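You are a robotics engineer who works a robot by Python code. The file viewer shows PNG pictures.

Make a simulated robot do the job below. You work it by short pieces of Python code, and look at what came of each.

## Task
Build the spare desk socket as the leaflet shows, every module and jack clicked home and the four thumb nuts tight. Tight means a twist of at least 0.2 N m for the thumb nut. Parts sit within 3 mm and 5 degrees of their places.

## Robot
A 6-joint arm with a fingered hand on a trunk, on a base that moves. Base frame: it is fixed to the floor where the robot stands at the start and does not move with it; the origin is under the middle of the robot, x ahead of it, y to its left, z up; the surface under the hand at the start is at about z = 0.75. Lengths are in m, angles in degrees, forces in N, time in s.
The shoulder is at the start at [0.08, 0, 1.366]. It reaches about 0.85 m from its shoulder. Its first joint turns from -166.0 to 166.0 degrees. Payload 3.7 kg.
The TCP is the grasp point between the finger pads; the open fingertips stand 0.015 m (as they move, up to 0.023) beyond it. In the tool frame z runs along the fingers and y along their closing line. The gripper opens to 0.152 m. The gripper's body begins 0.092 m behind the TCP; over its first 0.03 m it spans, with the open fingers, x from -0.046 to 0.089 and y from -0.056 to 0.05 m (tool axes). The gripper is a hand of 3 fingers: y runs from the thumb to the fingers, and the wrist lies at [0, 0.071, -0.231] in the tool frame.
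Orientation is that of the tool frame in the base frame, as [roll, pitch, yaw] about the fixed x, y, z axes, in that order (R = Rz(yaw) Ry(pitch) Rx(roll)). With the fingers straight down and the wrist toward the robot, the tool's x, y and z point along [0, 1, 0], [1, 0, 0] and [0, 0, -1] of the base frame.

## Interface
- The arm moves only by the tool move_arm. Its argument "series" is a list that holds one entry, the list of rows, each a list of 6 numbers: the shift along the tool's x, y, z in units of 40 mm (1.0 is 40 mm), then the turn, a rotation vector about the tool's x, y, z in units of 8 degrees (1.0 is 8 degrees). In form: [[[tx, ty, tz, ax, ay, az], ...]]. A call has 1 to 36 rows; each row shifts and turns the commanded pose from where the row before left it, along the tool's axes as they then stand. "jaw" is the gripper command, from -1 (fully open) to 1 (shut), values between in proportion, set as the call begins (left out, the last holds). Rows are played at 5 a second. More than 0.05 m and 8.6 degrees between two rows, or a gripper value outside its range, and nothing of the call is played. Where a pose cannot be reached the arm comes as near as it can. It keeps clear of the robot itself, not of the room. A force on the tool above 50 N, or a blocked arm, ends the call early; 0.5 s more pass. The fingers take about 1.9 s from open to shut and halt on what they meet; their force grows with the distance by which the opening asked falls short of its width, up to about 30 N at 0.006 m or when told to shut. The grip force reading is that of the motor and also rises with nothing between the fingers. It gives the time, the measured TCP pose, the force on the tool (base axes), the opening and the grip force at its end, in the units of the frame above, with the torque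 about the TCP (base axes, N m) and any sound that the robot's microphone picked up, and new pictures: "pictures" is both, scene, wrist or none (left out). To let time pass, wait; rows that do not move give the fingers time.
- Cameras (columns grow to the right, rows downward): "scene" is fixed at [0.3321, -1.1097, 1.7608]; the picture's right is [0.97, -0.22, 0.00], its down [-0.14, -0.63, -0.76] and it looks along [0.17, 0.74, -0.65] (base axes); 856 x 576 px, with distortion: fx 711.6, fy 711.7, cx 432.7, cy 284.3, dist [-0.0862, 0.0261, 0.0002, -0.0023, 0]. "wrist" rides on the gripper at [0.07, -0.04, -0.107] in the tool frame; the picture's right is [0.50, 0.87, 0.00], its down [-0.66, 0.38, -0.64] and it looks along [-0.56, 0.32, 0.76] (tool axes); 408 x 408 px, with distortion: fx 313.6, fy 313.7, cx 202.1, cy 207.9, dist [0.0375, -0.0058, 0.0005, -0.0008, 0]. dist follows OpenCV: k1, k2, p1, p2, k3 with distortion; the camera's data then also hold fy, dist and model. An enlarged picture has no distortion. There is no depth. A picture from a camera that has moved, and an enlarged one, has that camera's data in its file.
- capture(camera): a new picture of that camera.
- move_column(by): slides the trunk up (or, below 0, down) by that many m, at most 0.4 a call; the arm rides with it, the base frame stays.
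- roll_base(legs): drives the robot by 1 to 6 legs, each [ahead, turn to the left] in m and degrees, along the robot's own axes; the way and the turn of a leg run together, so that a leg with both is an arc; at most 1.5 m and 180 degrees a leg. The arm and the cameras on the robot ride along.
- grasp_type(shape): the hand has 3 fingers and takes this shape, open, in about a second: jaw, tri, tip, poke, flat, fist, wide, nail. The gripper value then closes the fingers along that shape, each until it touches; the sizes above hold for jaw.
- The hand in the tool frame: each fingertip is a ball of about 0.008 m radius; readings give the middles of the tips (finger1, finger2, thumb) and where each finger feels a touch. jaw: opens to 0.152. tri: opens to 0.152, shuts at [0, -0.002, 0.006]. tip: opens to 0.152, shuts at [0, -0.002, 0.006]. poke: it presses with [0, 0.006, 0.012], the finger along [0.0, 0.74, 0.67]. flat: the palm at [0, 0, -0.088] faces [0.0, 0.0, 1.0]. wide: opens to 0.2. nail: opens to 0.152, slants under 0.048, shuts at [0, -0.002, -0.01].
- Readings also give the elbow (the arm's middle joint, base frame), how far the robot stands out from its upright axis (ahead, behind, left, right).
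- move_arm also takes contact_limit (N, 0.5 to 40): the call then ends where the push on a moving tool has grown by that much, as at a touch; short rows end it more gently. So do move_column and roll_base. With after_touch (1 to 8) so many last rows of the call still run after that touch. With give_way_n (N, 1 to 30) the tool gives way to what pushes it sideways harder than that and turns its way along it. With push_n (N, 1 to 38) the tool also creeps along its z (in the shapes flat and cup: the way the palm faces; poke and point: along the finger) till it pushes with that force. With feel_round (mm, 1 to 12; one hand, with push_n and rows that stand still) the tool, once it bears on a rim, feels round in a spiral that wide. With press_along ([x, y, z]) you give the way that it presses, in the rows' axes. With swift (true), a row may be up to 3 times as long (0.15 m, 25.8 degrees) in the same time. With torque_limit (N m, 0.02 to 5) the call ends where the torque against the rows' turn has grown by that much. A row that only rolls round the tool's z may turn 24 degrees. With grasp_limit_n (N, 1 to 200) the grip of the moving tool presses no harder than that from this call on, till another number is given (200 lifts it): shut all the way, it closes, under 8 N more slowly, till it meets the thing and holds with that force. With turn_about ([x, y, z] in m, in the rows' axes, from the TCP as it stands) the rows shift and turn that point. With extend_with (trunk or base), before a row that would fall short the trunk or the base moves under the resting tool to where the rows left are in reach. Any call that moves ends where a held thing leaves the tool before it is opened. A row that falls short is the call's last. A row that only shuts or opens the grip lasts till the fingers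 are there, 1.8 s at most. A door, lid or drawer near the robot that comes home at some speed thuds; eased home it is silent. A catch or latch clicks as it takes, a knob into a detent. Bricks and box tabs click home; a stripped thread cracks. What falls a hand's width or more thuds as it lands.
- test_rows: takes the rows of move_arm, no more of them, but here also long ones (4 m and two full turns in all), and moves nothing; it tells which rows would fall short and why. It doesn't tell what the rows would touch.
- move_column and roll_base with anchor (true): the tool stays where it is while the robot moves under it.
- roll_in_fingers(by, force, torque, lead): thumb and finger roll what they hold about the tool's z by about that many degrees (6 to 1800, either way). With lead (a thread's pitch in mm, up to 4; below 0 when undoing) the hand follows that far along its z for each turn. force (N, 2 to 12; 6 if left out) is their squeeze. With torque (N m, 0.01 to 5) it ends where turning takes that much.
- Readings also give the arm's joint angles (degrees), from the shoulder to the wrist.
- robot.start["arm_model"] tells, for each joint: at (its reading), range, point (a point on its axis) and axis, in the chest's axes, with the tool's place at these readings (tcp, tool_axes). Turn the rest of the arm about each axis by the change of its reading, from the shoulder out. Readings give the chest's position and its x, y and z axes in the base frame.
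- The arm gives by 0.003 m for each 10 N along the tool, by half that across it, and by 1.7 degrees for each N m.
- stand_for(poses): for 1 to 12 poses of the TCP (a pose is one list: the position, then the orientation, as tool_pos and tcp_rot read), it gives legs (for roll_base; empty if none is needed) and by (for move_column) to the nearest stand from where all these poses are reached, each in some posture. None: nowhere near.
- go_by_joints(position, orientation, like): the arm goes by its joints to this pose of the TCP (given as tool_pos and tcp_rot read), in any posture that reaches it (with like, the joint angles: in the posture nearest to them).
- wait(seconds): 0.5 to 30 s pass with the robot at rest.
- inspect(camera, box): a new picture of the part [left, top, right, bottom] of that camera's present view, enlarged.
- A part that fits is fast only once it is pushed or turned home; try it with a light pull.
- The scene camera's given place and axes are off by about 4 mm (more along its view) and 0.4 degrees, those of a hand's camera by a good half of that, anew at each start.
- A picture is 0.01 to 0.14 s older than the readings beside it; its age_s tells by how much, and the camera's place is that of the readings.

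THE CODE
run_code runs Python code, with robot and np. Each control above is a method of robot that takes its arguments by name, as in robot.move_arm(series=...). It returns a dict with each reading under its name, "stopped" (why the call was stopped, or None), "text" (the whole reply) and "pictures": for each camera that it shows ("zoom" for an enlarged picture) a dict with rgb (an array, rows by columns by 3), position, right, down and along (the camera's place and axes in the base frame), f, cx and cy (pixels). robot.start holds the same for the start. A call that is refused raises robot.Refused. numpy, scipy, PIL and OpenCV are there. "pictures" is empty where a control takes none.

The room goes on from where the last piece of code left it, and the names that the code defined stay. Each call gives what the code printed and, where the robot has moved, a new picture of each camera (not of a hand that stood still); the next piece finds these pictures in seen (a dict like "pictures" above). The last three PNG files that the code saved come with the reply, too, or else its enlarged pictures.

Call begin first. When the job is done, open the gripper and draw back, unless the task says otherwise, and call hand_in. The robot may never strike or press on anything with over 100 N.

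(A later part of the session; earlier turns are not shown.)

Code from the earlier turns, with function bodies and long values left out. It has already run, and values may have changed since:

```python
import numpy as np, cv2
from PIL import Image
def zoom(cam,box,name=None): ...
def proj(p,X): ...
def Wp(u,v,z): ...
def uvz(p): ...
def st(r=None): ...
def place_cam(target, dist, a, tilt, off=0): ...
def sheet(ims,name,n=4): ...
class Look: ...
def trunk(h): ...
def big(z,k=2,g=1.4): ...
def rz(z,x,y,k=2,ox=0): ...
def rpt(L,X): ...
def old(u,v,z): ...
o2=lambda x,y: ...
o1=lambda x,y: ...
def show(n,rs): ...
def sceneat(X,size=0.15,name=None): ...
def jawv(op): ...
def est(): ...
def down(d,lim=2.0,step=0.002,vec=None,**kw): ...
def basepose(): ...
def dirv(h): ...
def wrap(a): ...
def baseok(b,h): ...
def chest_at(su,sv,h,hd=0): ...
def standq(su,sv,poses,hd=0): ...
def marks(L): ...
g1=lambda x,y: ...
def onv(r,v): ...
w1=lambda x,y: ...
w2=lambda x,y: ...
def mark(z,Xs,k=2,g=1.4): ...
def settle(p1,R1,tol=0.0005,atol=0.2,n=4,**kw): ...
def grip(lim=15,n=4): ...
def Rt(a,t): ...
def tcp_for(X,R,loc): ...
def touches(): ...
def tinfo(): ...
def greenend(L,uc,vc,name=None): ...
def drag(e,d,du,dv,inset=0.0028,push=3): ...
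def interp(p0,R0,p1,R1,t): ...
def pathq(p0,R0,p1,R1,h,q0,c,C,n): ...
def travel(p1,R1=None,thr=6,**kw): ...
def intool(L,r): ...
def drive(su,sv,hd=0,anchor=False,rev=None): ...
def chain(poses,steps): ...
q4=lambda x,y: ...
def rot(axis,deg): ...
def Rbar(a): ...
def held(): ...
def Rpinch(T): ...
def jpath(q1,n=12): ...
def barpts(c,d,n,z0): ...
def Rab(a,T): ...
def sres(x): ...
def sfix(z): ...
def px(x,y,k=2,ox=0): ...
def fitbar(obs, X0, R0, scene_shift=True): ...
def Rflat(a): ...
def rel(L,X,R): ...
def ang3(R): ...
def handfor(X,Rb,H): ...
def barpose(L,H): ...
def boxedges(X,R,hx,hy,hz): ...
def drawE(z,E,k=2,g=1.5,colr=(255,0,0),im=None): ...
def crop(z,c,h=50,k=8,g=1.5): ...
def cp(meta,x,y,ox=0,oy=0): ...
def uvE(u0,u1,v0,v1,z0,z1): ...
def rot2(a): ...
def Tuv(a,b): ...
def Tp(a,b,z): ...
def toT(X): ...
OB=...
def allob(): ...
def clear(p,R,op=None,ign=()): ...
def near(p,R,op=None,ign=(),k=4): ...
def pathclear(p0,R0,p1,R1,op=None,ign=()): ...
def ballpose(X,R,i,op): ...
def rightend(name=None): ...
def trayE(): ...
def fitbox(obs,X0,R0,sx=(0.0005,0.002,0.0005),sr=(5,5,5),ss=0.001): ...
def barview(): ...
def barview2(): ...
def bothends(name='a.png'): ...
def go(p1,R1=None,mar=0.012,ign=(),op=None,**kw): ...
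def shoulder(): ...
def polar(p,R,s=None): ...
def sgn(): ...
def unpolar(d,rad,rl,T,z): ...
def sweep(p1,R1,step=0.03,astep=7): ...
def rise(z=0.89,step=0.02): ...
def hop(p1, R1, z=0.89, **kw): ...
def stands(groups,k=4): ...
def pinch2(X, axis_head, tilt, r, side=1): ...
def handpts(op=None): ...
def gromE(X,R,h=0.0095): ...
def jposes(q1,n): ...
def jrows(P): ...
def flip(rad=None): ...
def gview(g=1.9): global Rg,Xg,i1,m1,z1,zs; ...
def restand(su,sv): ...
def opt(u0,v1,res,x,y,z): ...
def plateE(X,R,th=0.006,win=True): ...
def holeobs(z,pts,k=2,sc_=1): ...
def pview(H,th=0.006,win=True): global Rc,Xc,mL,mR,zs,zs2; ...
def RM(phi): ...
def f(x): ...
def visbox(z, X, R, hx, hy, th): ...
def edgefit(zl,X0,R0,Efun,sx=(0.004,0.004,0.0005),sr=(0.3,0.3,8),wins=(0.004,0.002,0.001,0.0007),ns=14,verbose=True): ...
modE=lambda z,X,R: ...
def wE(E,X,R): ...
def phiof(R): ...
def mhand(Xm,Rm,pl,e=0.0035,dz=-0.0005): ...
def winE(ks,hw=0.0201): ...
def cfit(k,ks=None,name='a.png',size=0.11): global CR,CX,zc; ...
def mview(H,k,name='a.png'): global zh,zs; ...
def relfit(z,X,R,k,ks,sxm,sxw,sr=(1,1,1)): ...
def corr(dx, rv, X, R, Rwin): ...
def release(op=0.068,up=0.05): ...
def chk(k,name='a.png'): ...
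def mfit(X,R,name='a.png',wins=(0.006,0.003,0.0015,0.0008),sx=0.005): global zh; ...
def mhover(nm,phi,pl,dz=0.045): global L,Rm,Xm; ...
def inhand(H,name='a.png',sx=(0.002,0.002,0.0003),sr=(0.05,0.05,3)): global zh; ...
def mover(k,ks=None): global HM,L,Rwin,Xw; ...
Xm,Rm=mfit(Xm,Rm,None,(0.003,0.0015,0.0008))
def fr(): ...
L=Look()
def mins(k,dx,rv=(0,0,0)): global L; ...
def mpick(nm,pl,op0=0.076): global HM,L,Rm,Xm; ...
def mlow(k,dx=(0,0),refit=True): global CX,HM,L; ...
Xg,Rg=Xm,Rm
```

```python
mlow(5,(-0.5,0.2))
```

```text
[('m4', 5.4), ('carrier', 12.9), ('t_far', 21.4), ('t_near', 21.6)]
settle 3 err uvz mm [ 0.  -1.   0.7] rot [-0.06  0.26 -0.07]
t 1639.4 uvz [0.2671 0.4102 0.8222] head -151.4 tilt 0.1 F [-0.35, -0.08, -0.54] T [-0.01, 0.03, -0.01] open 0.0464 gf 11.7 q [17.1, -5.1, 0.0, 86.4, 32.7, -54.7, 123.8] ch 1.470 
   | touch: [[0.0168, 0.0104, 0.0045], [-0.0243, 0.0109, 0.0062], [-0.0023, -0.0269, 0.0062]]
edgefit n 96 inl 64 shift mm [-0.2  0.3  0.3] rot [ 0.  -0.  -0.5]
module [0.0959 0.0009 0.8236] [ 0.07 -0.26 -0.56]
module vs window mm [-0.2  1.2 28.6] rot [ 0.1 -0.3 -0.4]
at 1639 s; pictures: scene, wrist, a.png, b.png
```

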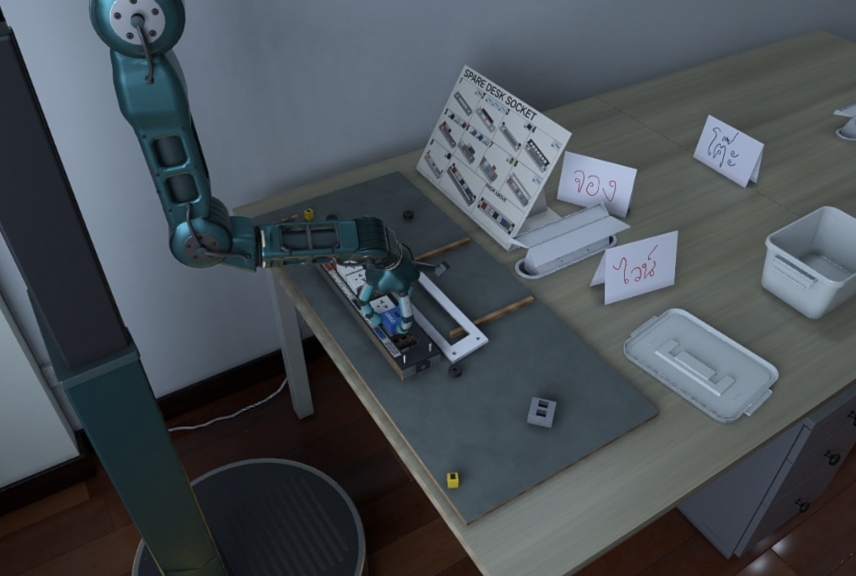

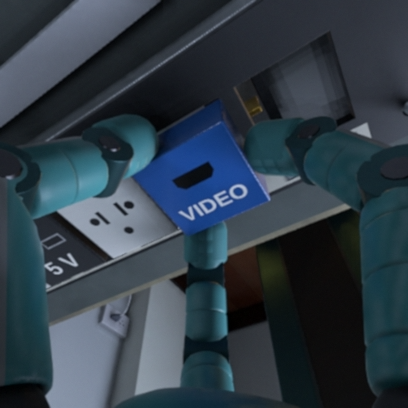

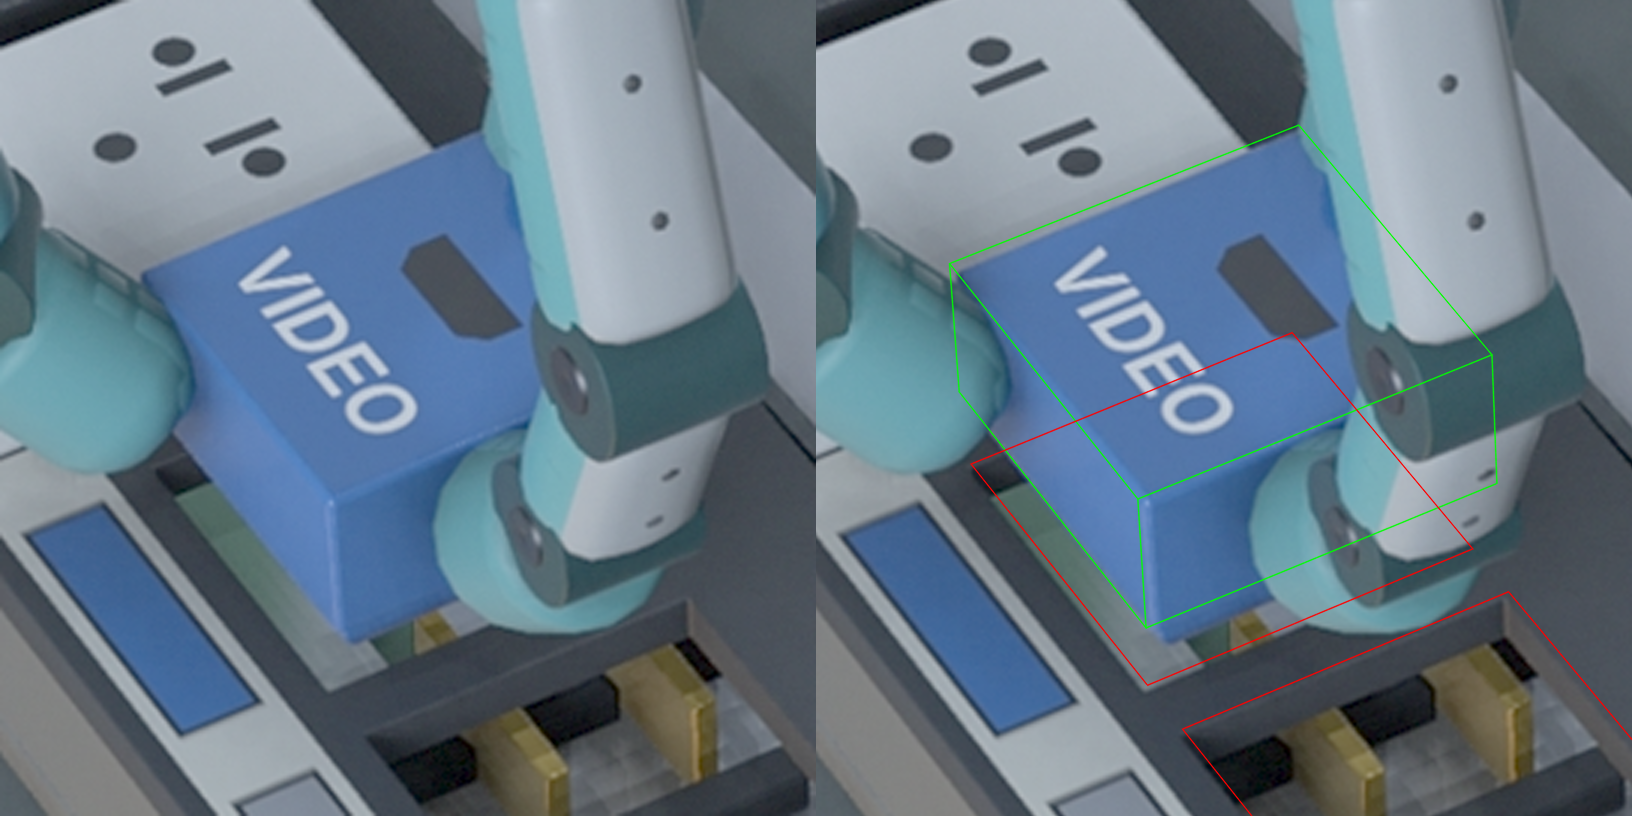

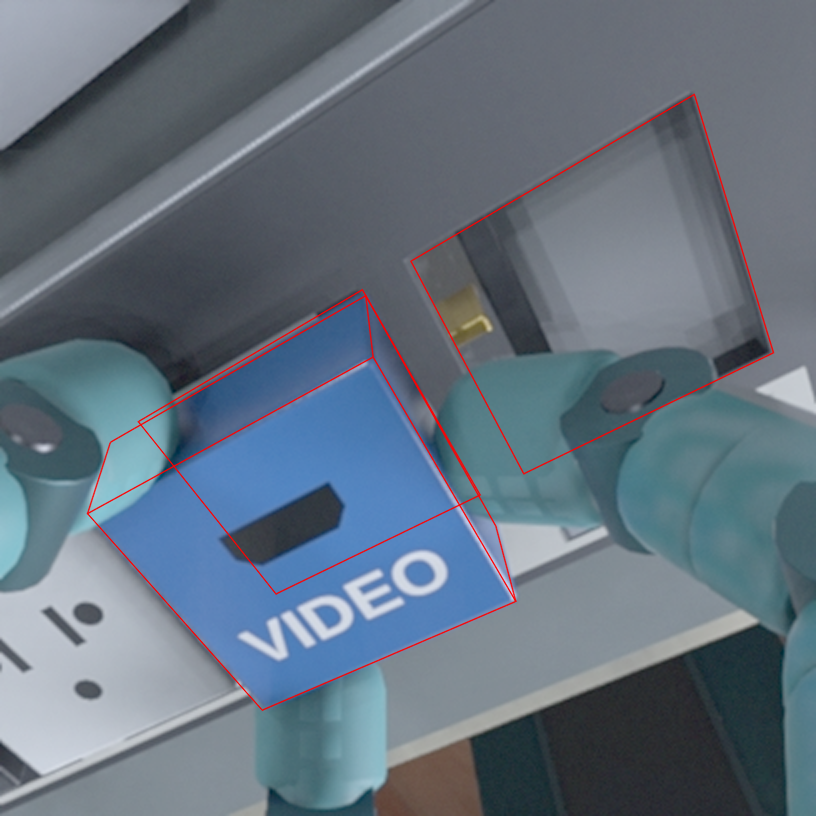

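```python
mins(5,(0.2,1.7))
```

```text
settle 2 err uvz mm [-0.   1.1 -0.3] rot [ 0.01 -0.02  0.02]
t 1646.0 uvz [0.2669 0.407  0.8131] head -151.4 tilt 0.1 F [0.8, 0.0, 1.6] T [0.0, -0.01, 0.02] open 0.047 gf 11.9 q [17.0, -4.9, 0.0, 83.8, 33.6, -52.7, 122.4] ch 1.470 STOP:stopped in row 14: the force on the tool changed by as much as was asked; the commanded pose now lies on the row's line, as far along as the tool got
   | touch: [[0.0172, 0.01, 0.0049], [-0.0233, 0.0099, 0.0062], [-0.0027, -0.0267, 0.0051]]
   | heard: snap
   | stopped in row 14: the force on the tool changed by as much as was asked; the commanded pose now lies on the row's line, as far along as the tool got
went 10.203056715825
t 1647.7 uvz [0.2666 0.4075 0.8108] head -151.5 tilt 0.1 F [-0.9, 0.6, 7.0] T [0.05, 0.08, -0.03] open 0.0475 gf 12.2 q [17.1, -4.7, 0.0, 83.4, 33.9, -52.6, 122.0] ch 1.471 
   | touch: [[0.0172, 0.0098, 0.004], [-0.0247, 0.0098, 0.0055], [-0.002, -0.0268, 0.0056]]
went 11.191501087572163
t 1650.7 uvz [0.2667 0.4075 0.8113] head -151.4 tilt 0.1 F [-0.06, -0.21, 0.41] T [-0.01, 0.0, 0.01] open 0.0683 gf 0.1 q [17.0, -4.9, 0.0, 83.8, 33.6, -52.7, 122.3] ch 1.471 
edgefit n 100 inl 85 shift mm [-0.2 -0.7 -0.4] rot [ 1.6 -0.5  0.2]
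seated [ 0.096  -0.001   0.8136] [ 1.63 -0.46  0.  ]
at 1654 s; pictures: scene, wrist, a.png
```

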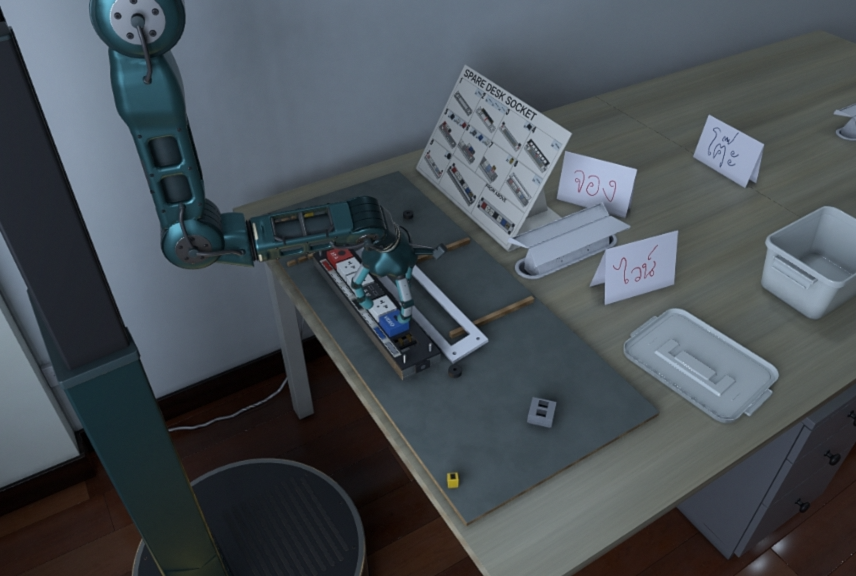

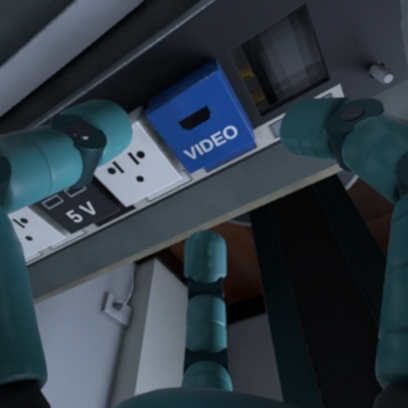

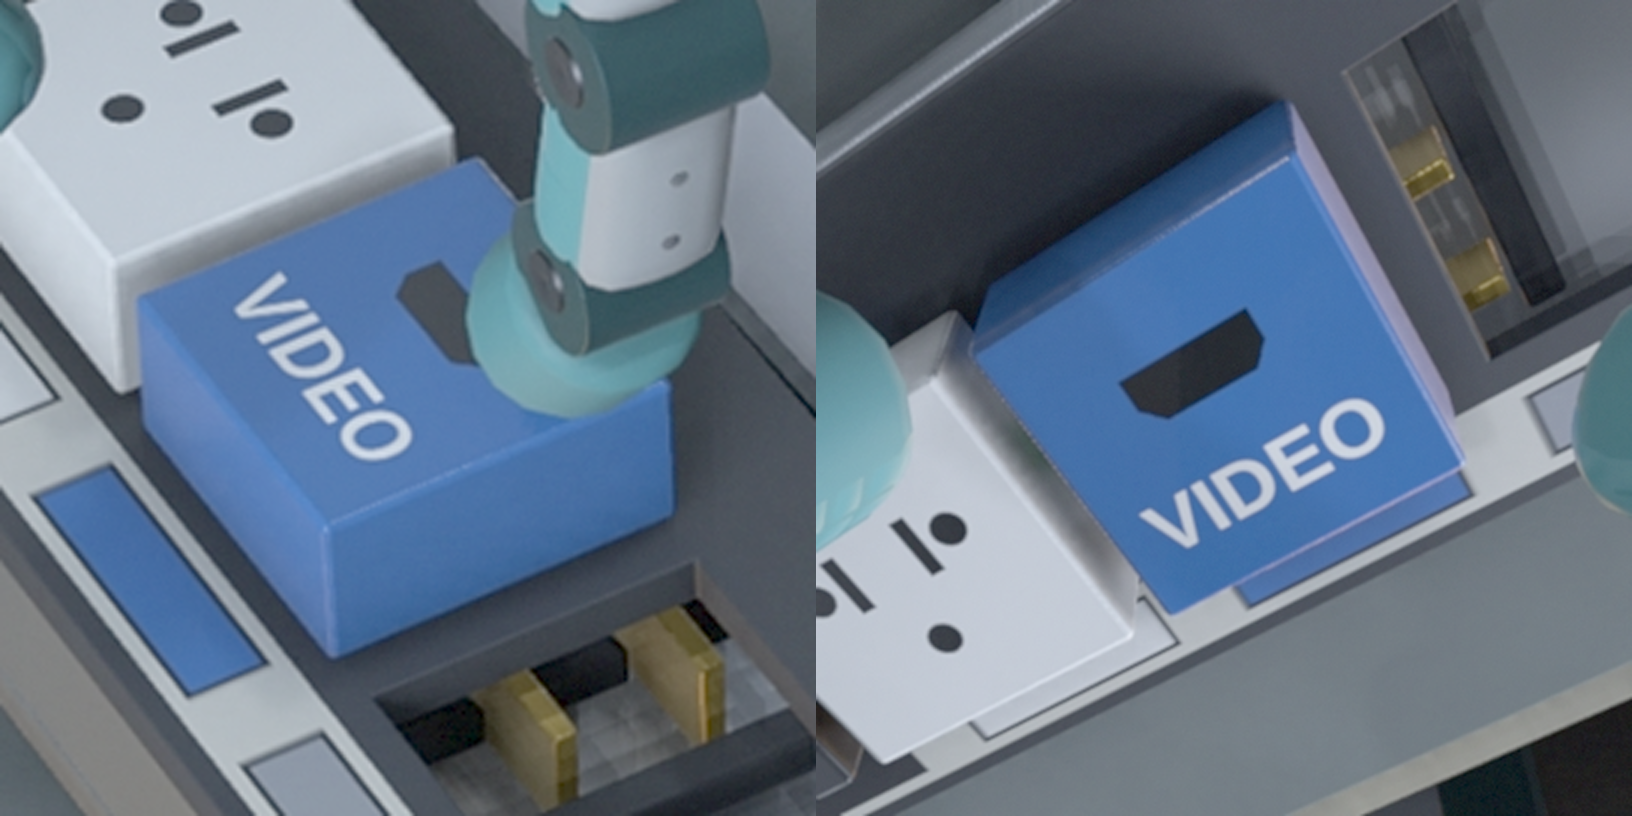

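```python
restand(0.265,0.12);print(shoulder())
mhover('grey',-47.9,-150)
assert abs(phiof(Rm)+47.9)<2 and np.linalg.norm(Xm-Xg)<0.003
mpick('grey',-150);mover(6,[6])
```

```text
legs [[0.0, -53.326], [0.034, 0.0], [0.0, 50.776]] shoulder [0.267 0.12 ] hd -0.1 None
[0.26680576 0.11960837]
(np.float64(0.5146040025643671), np.float64(-37.08987859629039), np.float64(-160.81012140370956)) [('mat', 9.4), ('table', 19.9), ('nut4', 111.3), ('cover', 127.5)]
t 1672.1 uvz [0.5787 0.5307 0.8303] head 162.3 tilt 0.4 F [-0.03, 0.22, -0.12] T [-0.03, -0.02, -0.01] open 0.0761 gf 0.0 q [40.4, 32.6, 0.0, 38.4, 25.4, -35.6, 141.3] ch 1.449 
edgefit n 102 inl 90 shift mm [-0.6  0.2  0. ] rot [ 0.  -0.   0.1]
module [0.5745 0.5333 0.7857] -47.8
[('mat', 8.9), ('table', 19.4), ('nut4', 111.2), ('cover', 127.1)]
1.3999999999999995 [7.0, 9.0, 10.0, 11.0, 13.0, 15.0, 17.0, 20.0, 23.0, -1.0, -1.0]
edgefit n 100 inl 71 shift mm [-1.  -0.8  0. ] rot [-0. -0. -0.]
module [0.5732 0.5335 0.7857] -47.8
settle 2 err uvz mm [-0.1 -1.   0. ] rot [-0.07  0.44 -0.18]
settle 2 err uvz mm [0.3 0.3 0.1] rot [ 0.03  0.4  -0.13]
0.058 ([36.8, 36.3, 38.0], [False, False, False], 0.0)
0.052 ([34.5, 34.7, 34.8], [False, False, False], 0.1)
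0.048 ([28.7, 31.7, 32.9], [False, True, True], 4.7)
0.044 ([25.6, 31.1, 31.9], [True, True, True], 11.9)
0.04 ([25.6, 31.1, 31.9], [True, True, True], 12.1)
edgefit n 95 inl 62 shift mm [ 1.4 -1.5  0.2] rot [-0.  -0.  -0.1]
module [0.4038 0.1227 0.786 ] [ -0.    -0.   -47.84]
t 1691.3 uvz [0.5767 0.5276 0.8835] head 162.4 tilt 0.4 F [-0.5, -0.41, -0.03] T [-0.03, 0.01, 0.0] open 0.0461 gf 11.6 q [40.3, 26.2, 0.0, 72.4, 15.9, -61.6, 154.4] ch 1.399 
   | touch: [[0.017, 0.0094, 0.0047], [-0.0238, 0.0104, 0.0059], [-0.0025, -0.0276, 0.0054]]
edgefit n 96 inl 83 shift mm [0.2 0.2 0.1] rot [-0.  -0.   0.2]
module [0.4057 0.1207 0.8849] [-2.000e-02  0.000e+00 -4.771e+01]
(np.float64(0.2936445841608858), np.float64(-9.744486903050625), np.float64(-140.37913068004735))
t 1696.5 uvz [0.3175 0.4082 0.8669] head -150.1 tilt 0.5 F [0.08, -0.11, -0.38] T [-0.01, 0.0, 0.0] open 0.0467 gf 12.0 q [20.6, -9.2, 0.0, 115.6, 30.0, -79.6, 131.0] ch 1.399 
   | touch: [[0.0177, 0.0095, 0.0052], [-0.0234, 0.0109, 0.0057], [-0.0026, -0.0268, 0.0067]]
edgefit n 96 inl 66 shift mm [ 0.  -0.1  0.2] rot [ 0.  -0.  -0.4]
module [ 0.1455 -0.0013  0.8686] [-0.   -0.09 -0.48]
edgefit n 33 inl 24 shift mm [-0.3 -0.6  0. ] rot [ 0.   0.  -0.1]
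window [ 0.1439 -0.0009  0.795 ] -0.22
at 1696 s; pictures: scene, wrist, a.png, b.png
```

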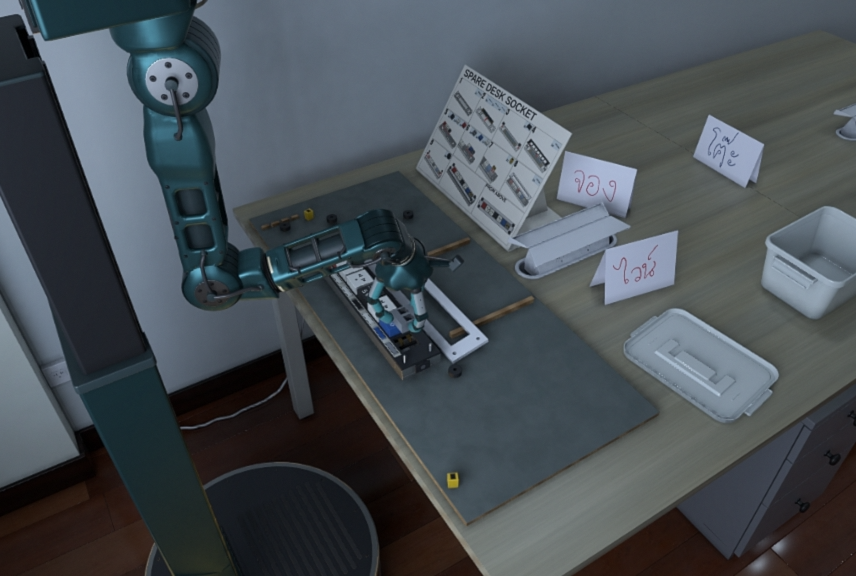

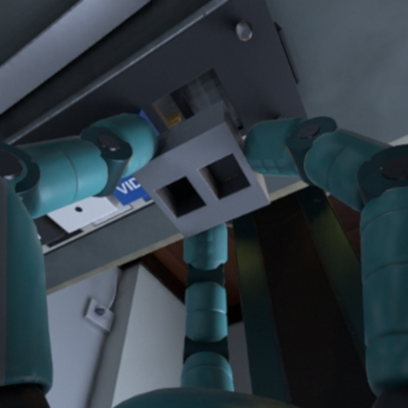

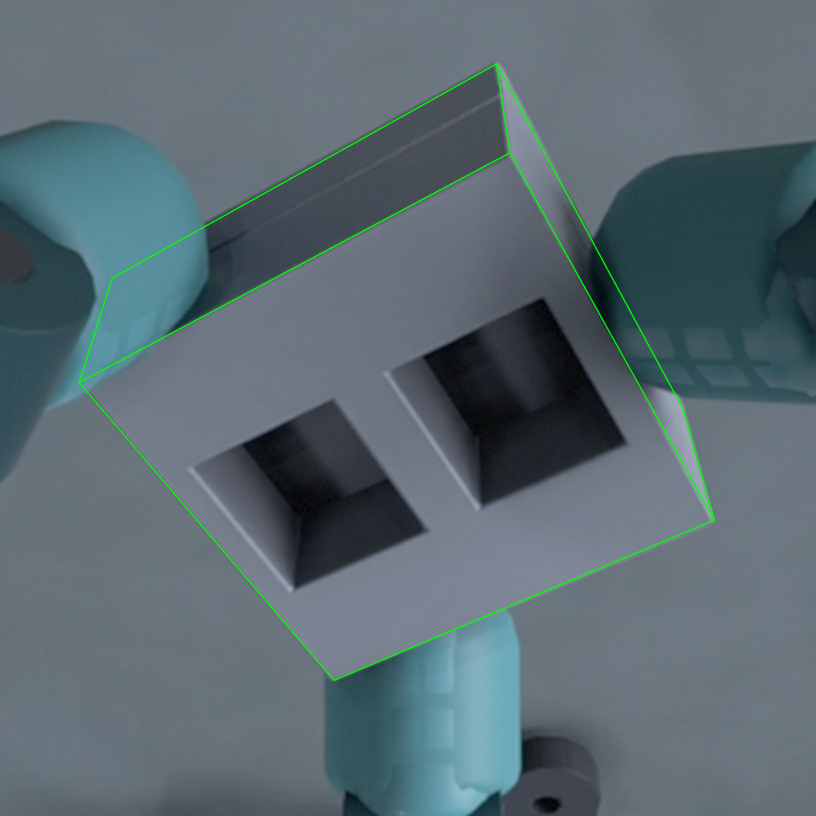

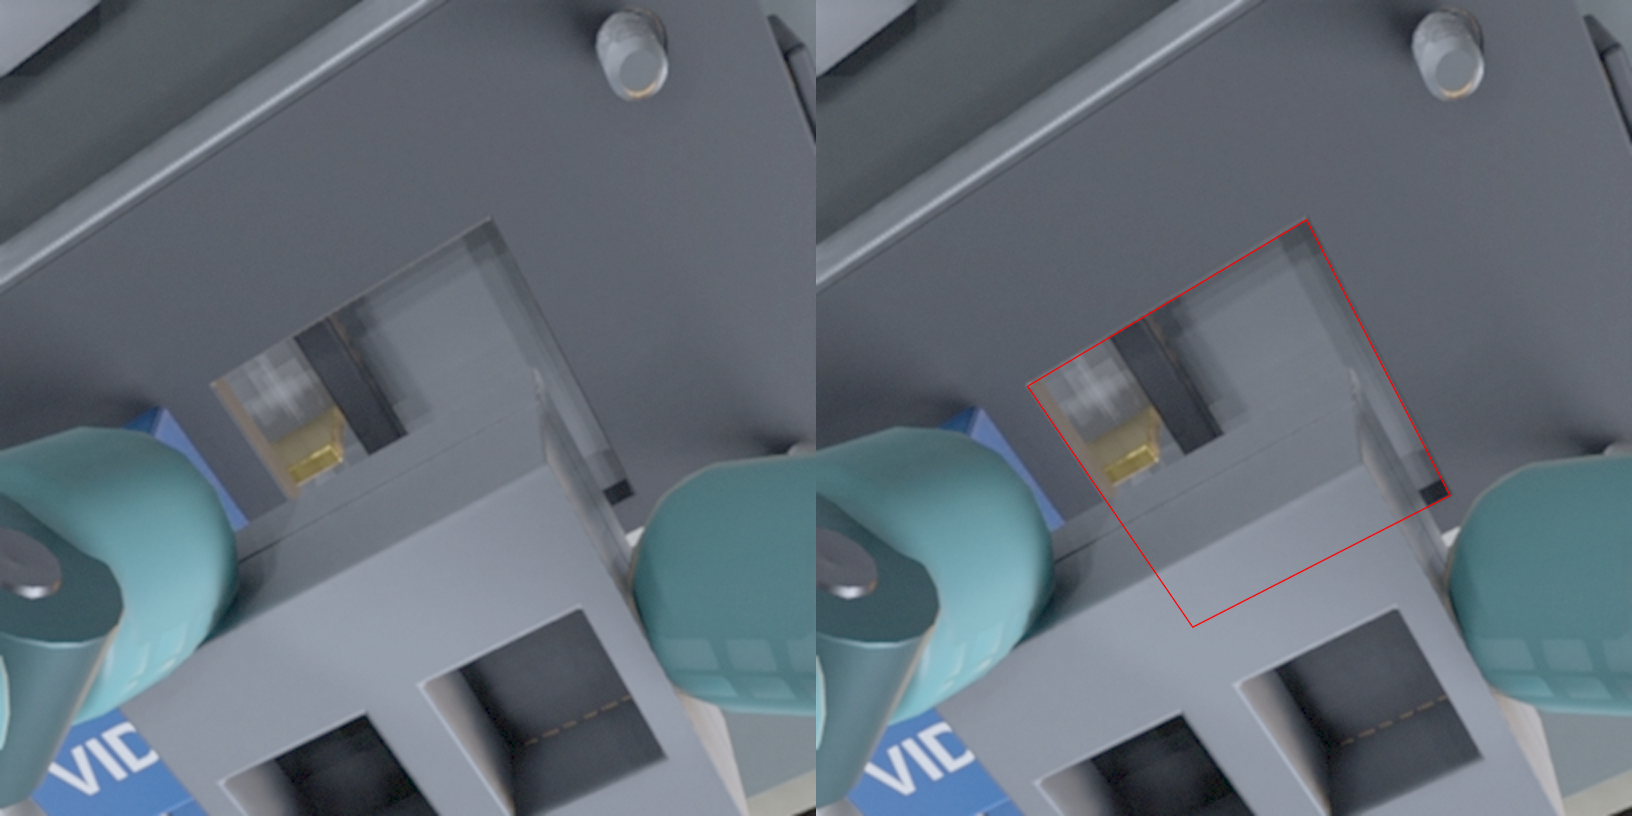

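```python
trunk(1.46);L=Look();mlow(6,(-0.1,0.2),False)
```

```text
[('m5', 4.8), ('carrier', 10.9), ('studRn', 18.6), ('t_near', 19.0)]
settle 3 err uvz mm [-0.6 -0.2  0.4] rot [-0.25  0.09  0.02]
t 1705.7 uvz [0.3157 0.4086 0.8215] head -149.8 tilt 0.6 F [-0.15, -0.01, -0.32] T [0.05, 0.01, 0.0] open 0.0468 gf 12.1 q [20.4, -8.5, 0.0, 92.7, 34.6, -60.5, 118.2] ch 1.457 
   | touch: [[0.0171, 0.0096, 0.0045], [-0.0236, 0.0117, 0.0067], [-0.0031, -0.0266, 0.0058]]
module vs window mm [ 0.6  0.2 28.6] rot [ 0.2 -0.1 -0. ]
at 1706 s; pictures: scene, wrist, a.png, b.png
```

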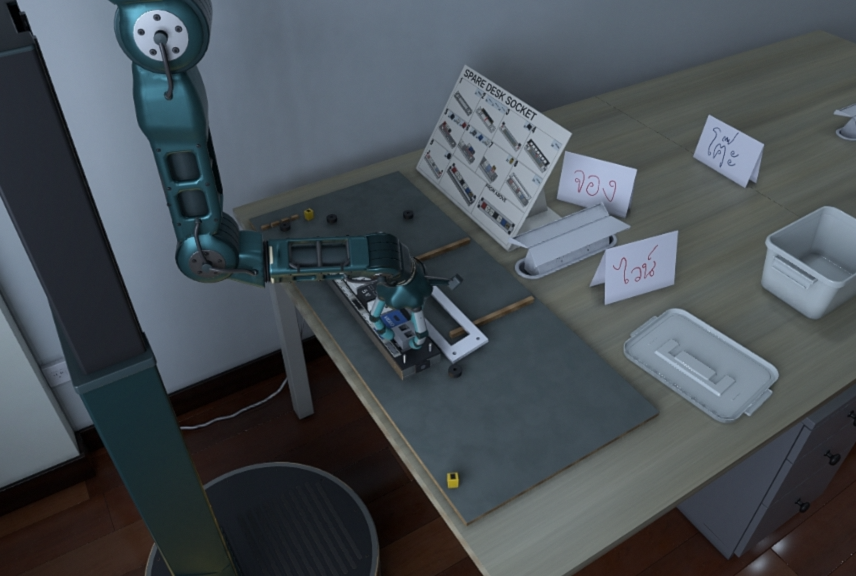

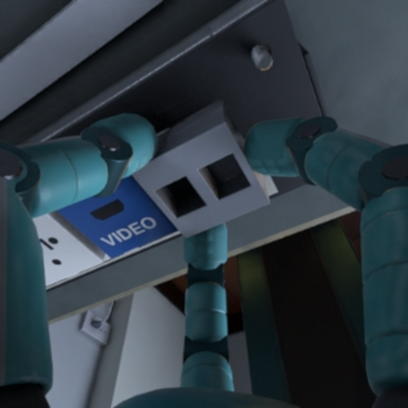

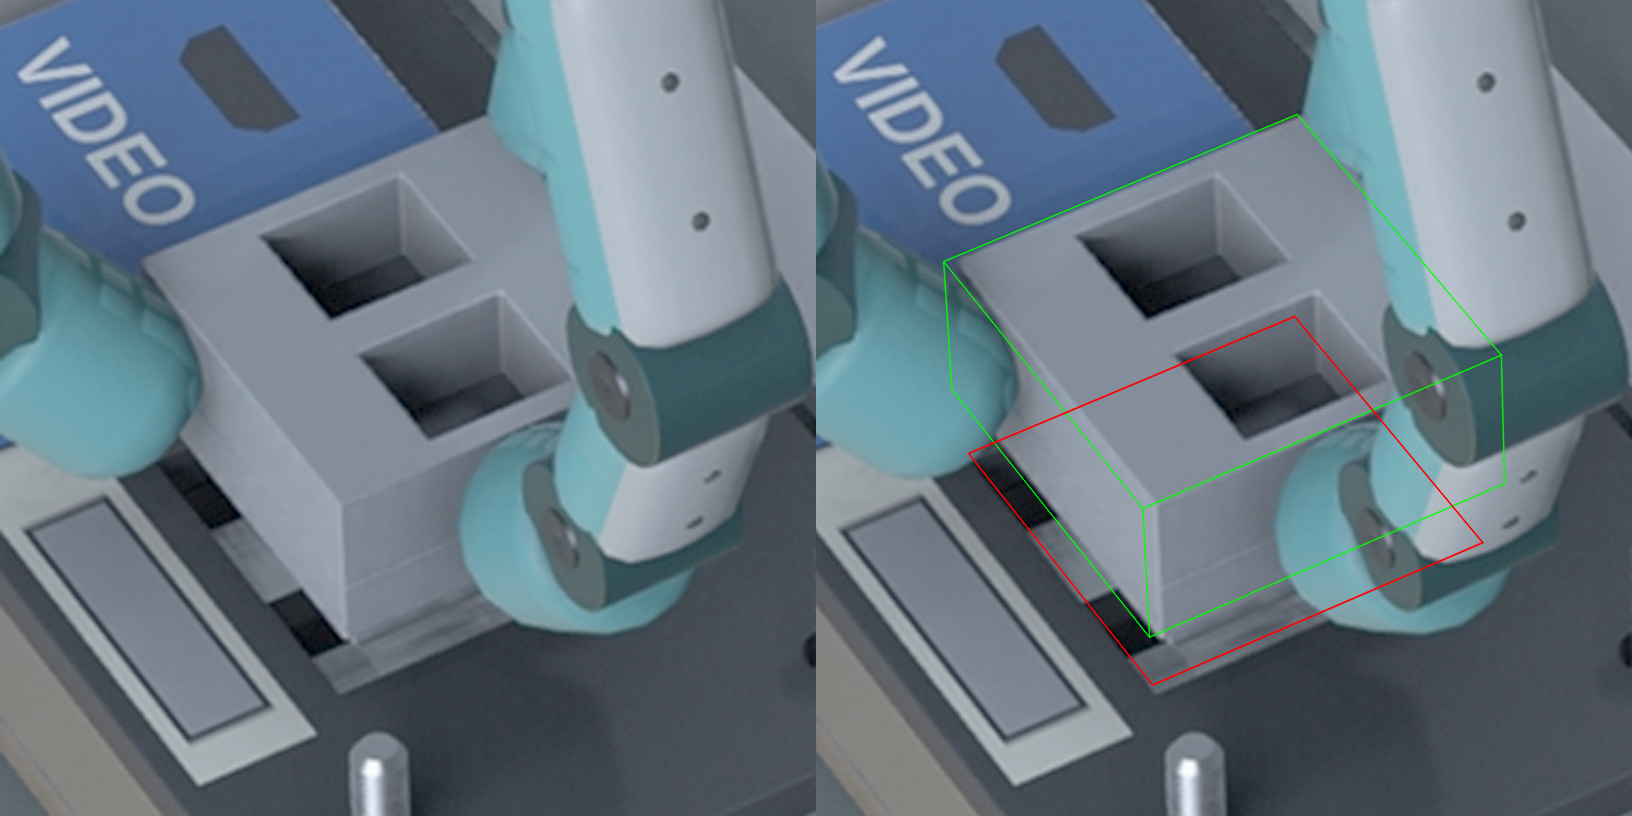

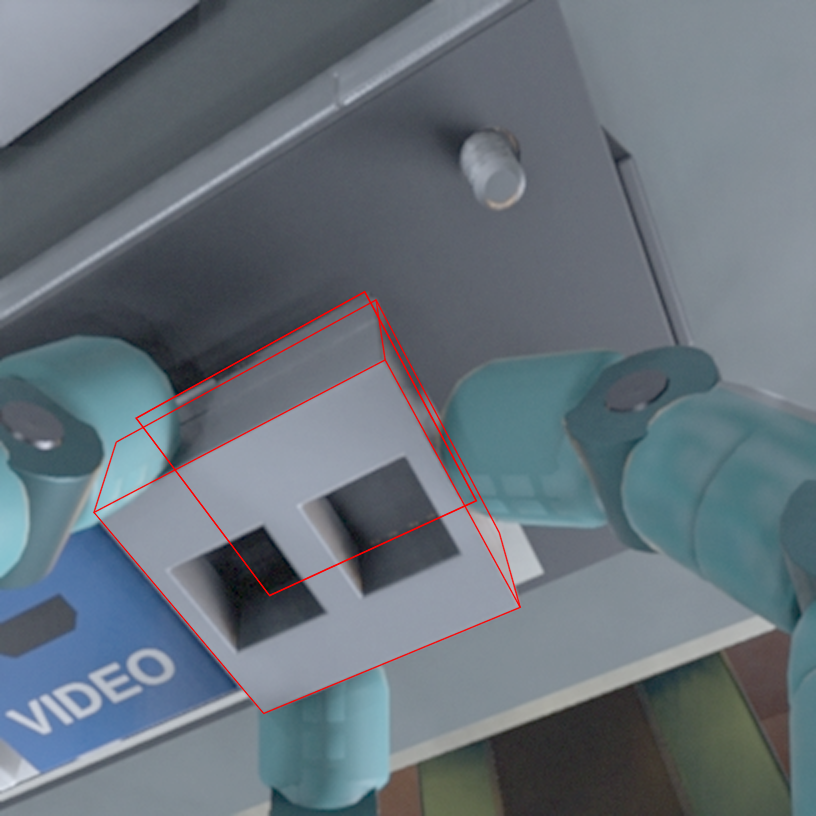

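```python
mins(6,(0.3,1.3))
```

```text
settle 2 err uvz mm [-0.6  0.4 -0.1] rot [-0.01 -0.01 -0.  ]
t 1712.2 uvz [0.3152 0.4081 0.812 ] head -149.7 tilt 0.6 F [-0.3, 0.1, 1.4] T [0.01, 0.0, -0.02] open 0.0467 gf 12.1 q [20.5, -8.3, 0.0, 90.4, 35.4, -58.8, 116.7] ch 1.457 STOP:stopped in row 14: the force on the tool changed by as much as was asked; the commanded pose now lies on the row's line, as far along as the tool got
   | touch: [[0.0174, 0.0106, 0.0044], [-0.0233, 0.0112, 0.0063], [-0.0034, -0.0274, 0.0064]]
   | heard: snap
   | stopped in row 14: the force on the tool changed by as much as was asked; the commanded pose now lies on the row's line, as far along as the tool got
went 9.234636315250345
t 1714.2 uvz [0.3152 0.4081 0.8119] head -149.7 tilt 0.7 F [-0.7, 0.7, 2.0] T [0.04, 0.05, -0.01] open 0.0465 gf 12.0 q [20.6, -8.3, 0.0, 90.3, 35.5, -58.8, 116.7] ch 1.456 STOP:stopped in row 6: the force on the tool changed by as much as was asked; the commanded pose now lies on the row's line, as far along as the tool got
   | touch: [[0.0177, 0.0098, 0.0051], [-0.0241, 0.0105, 0.0059], [-0.0031, -0.0273, 0.0061]]
   | stopped in row 6: the force on the tool changed by as much as was asked; the commanded pose now lies on the row's line, as far along as the tool got
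went 9.643379651364302
t 1716.3 uvz [0.3152 0.4076 0.8128] head -149.7 tilt 0.6 F [0.06, -0.46, 0.79] T [0.01, 0.02, 0.05] open 0.0689 gf 0.0 q [20.5, -8.2, 0.0, 90.1, 35.5, -58.6, 116.6] ch 1.456 
edgefit n 81 inl 63 shift mm [1.6 0.1 2.2] rot [ 1.5  3.2 -0.8]
seated [ 1.454e-01 -6.000e-04  8.162e-01] [ 1.44  3.24 -0.94]
at 1719 s; pictures: scene, wrist, a.png
```

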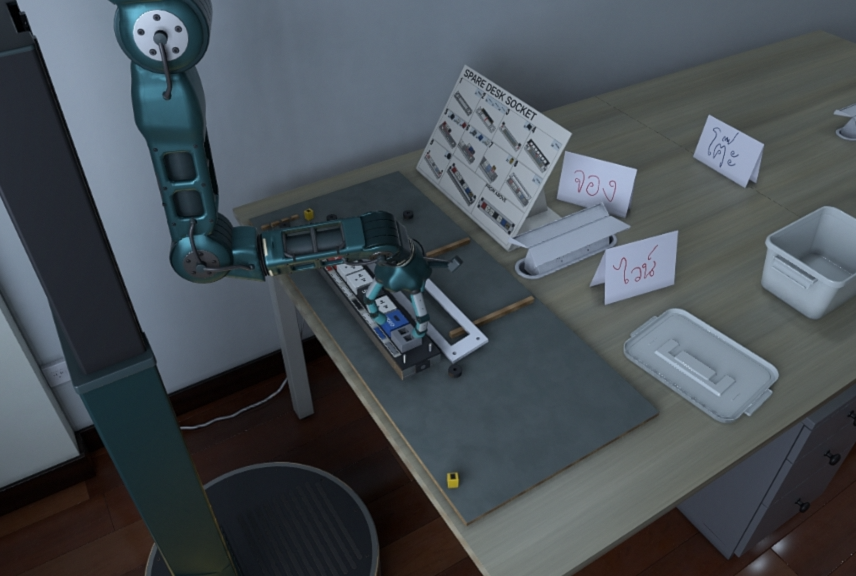

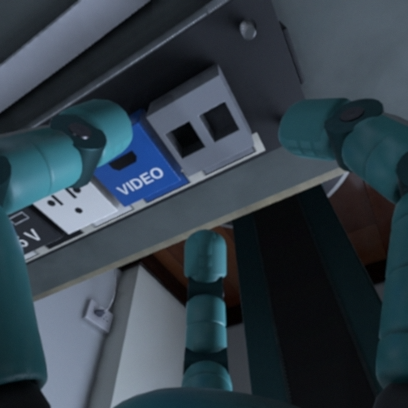

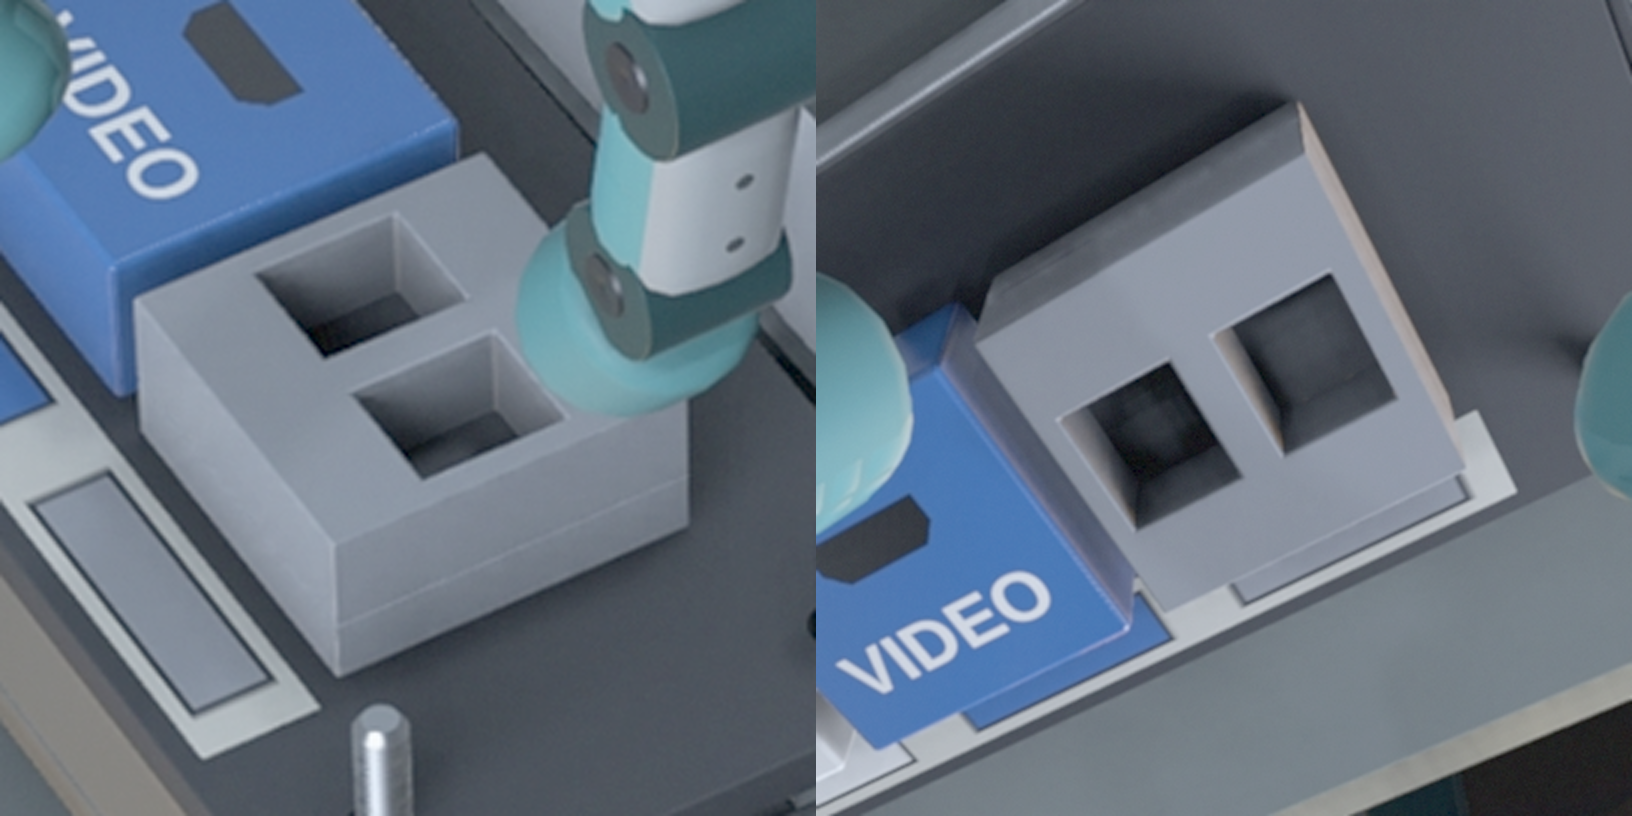

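```python
X=Wp(0.607,0.3255,0.775)
p,R=place_cam(X,0.2,165,0,off=10);print(uvz(p),near(p,R),polar(p,R)[:3])
hop(p,R,z=0.89);go(p,R);L=Look();st()
z1=L.at(X,0.045);zs=sfix(sceneat(X,0.05));i1,m1=crop(zs,proj(zs,X),68,6,1.3)
sheet([big(z1,2,1.3),i1],'a.png',2)
z=zoom('scene',[445,165,535,250]);Image.fromarray(big(z,2,1.3)).save('b.png')
```

```text
[0.62533465 0.33119783 0.84133646] [('jack2', 42.7), ('mat', 65.6), ('table', 76.1), ('carrier', 210.0)] (np.float64(0.4171126127769131), np.float64(-59.412745207391104), np.float64(-135.58725479260886))
t 1724.7 uvz [0.6239 0.3314 0.8391] head 164.6 tilt 0.1 F [0.13, 0.03, 0.04] T [-0.01, 0.02, -0.05] open 0.069 gf 0.0 q [67.2, 13.1, 0.0, 70.9, 35.2, -61.6, 117.2] ch 1.456
at 1725 s; pictures: scene, wrist, a.png, b.png
```

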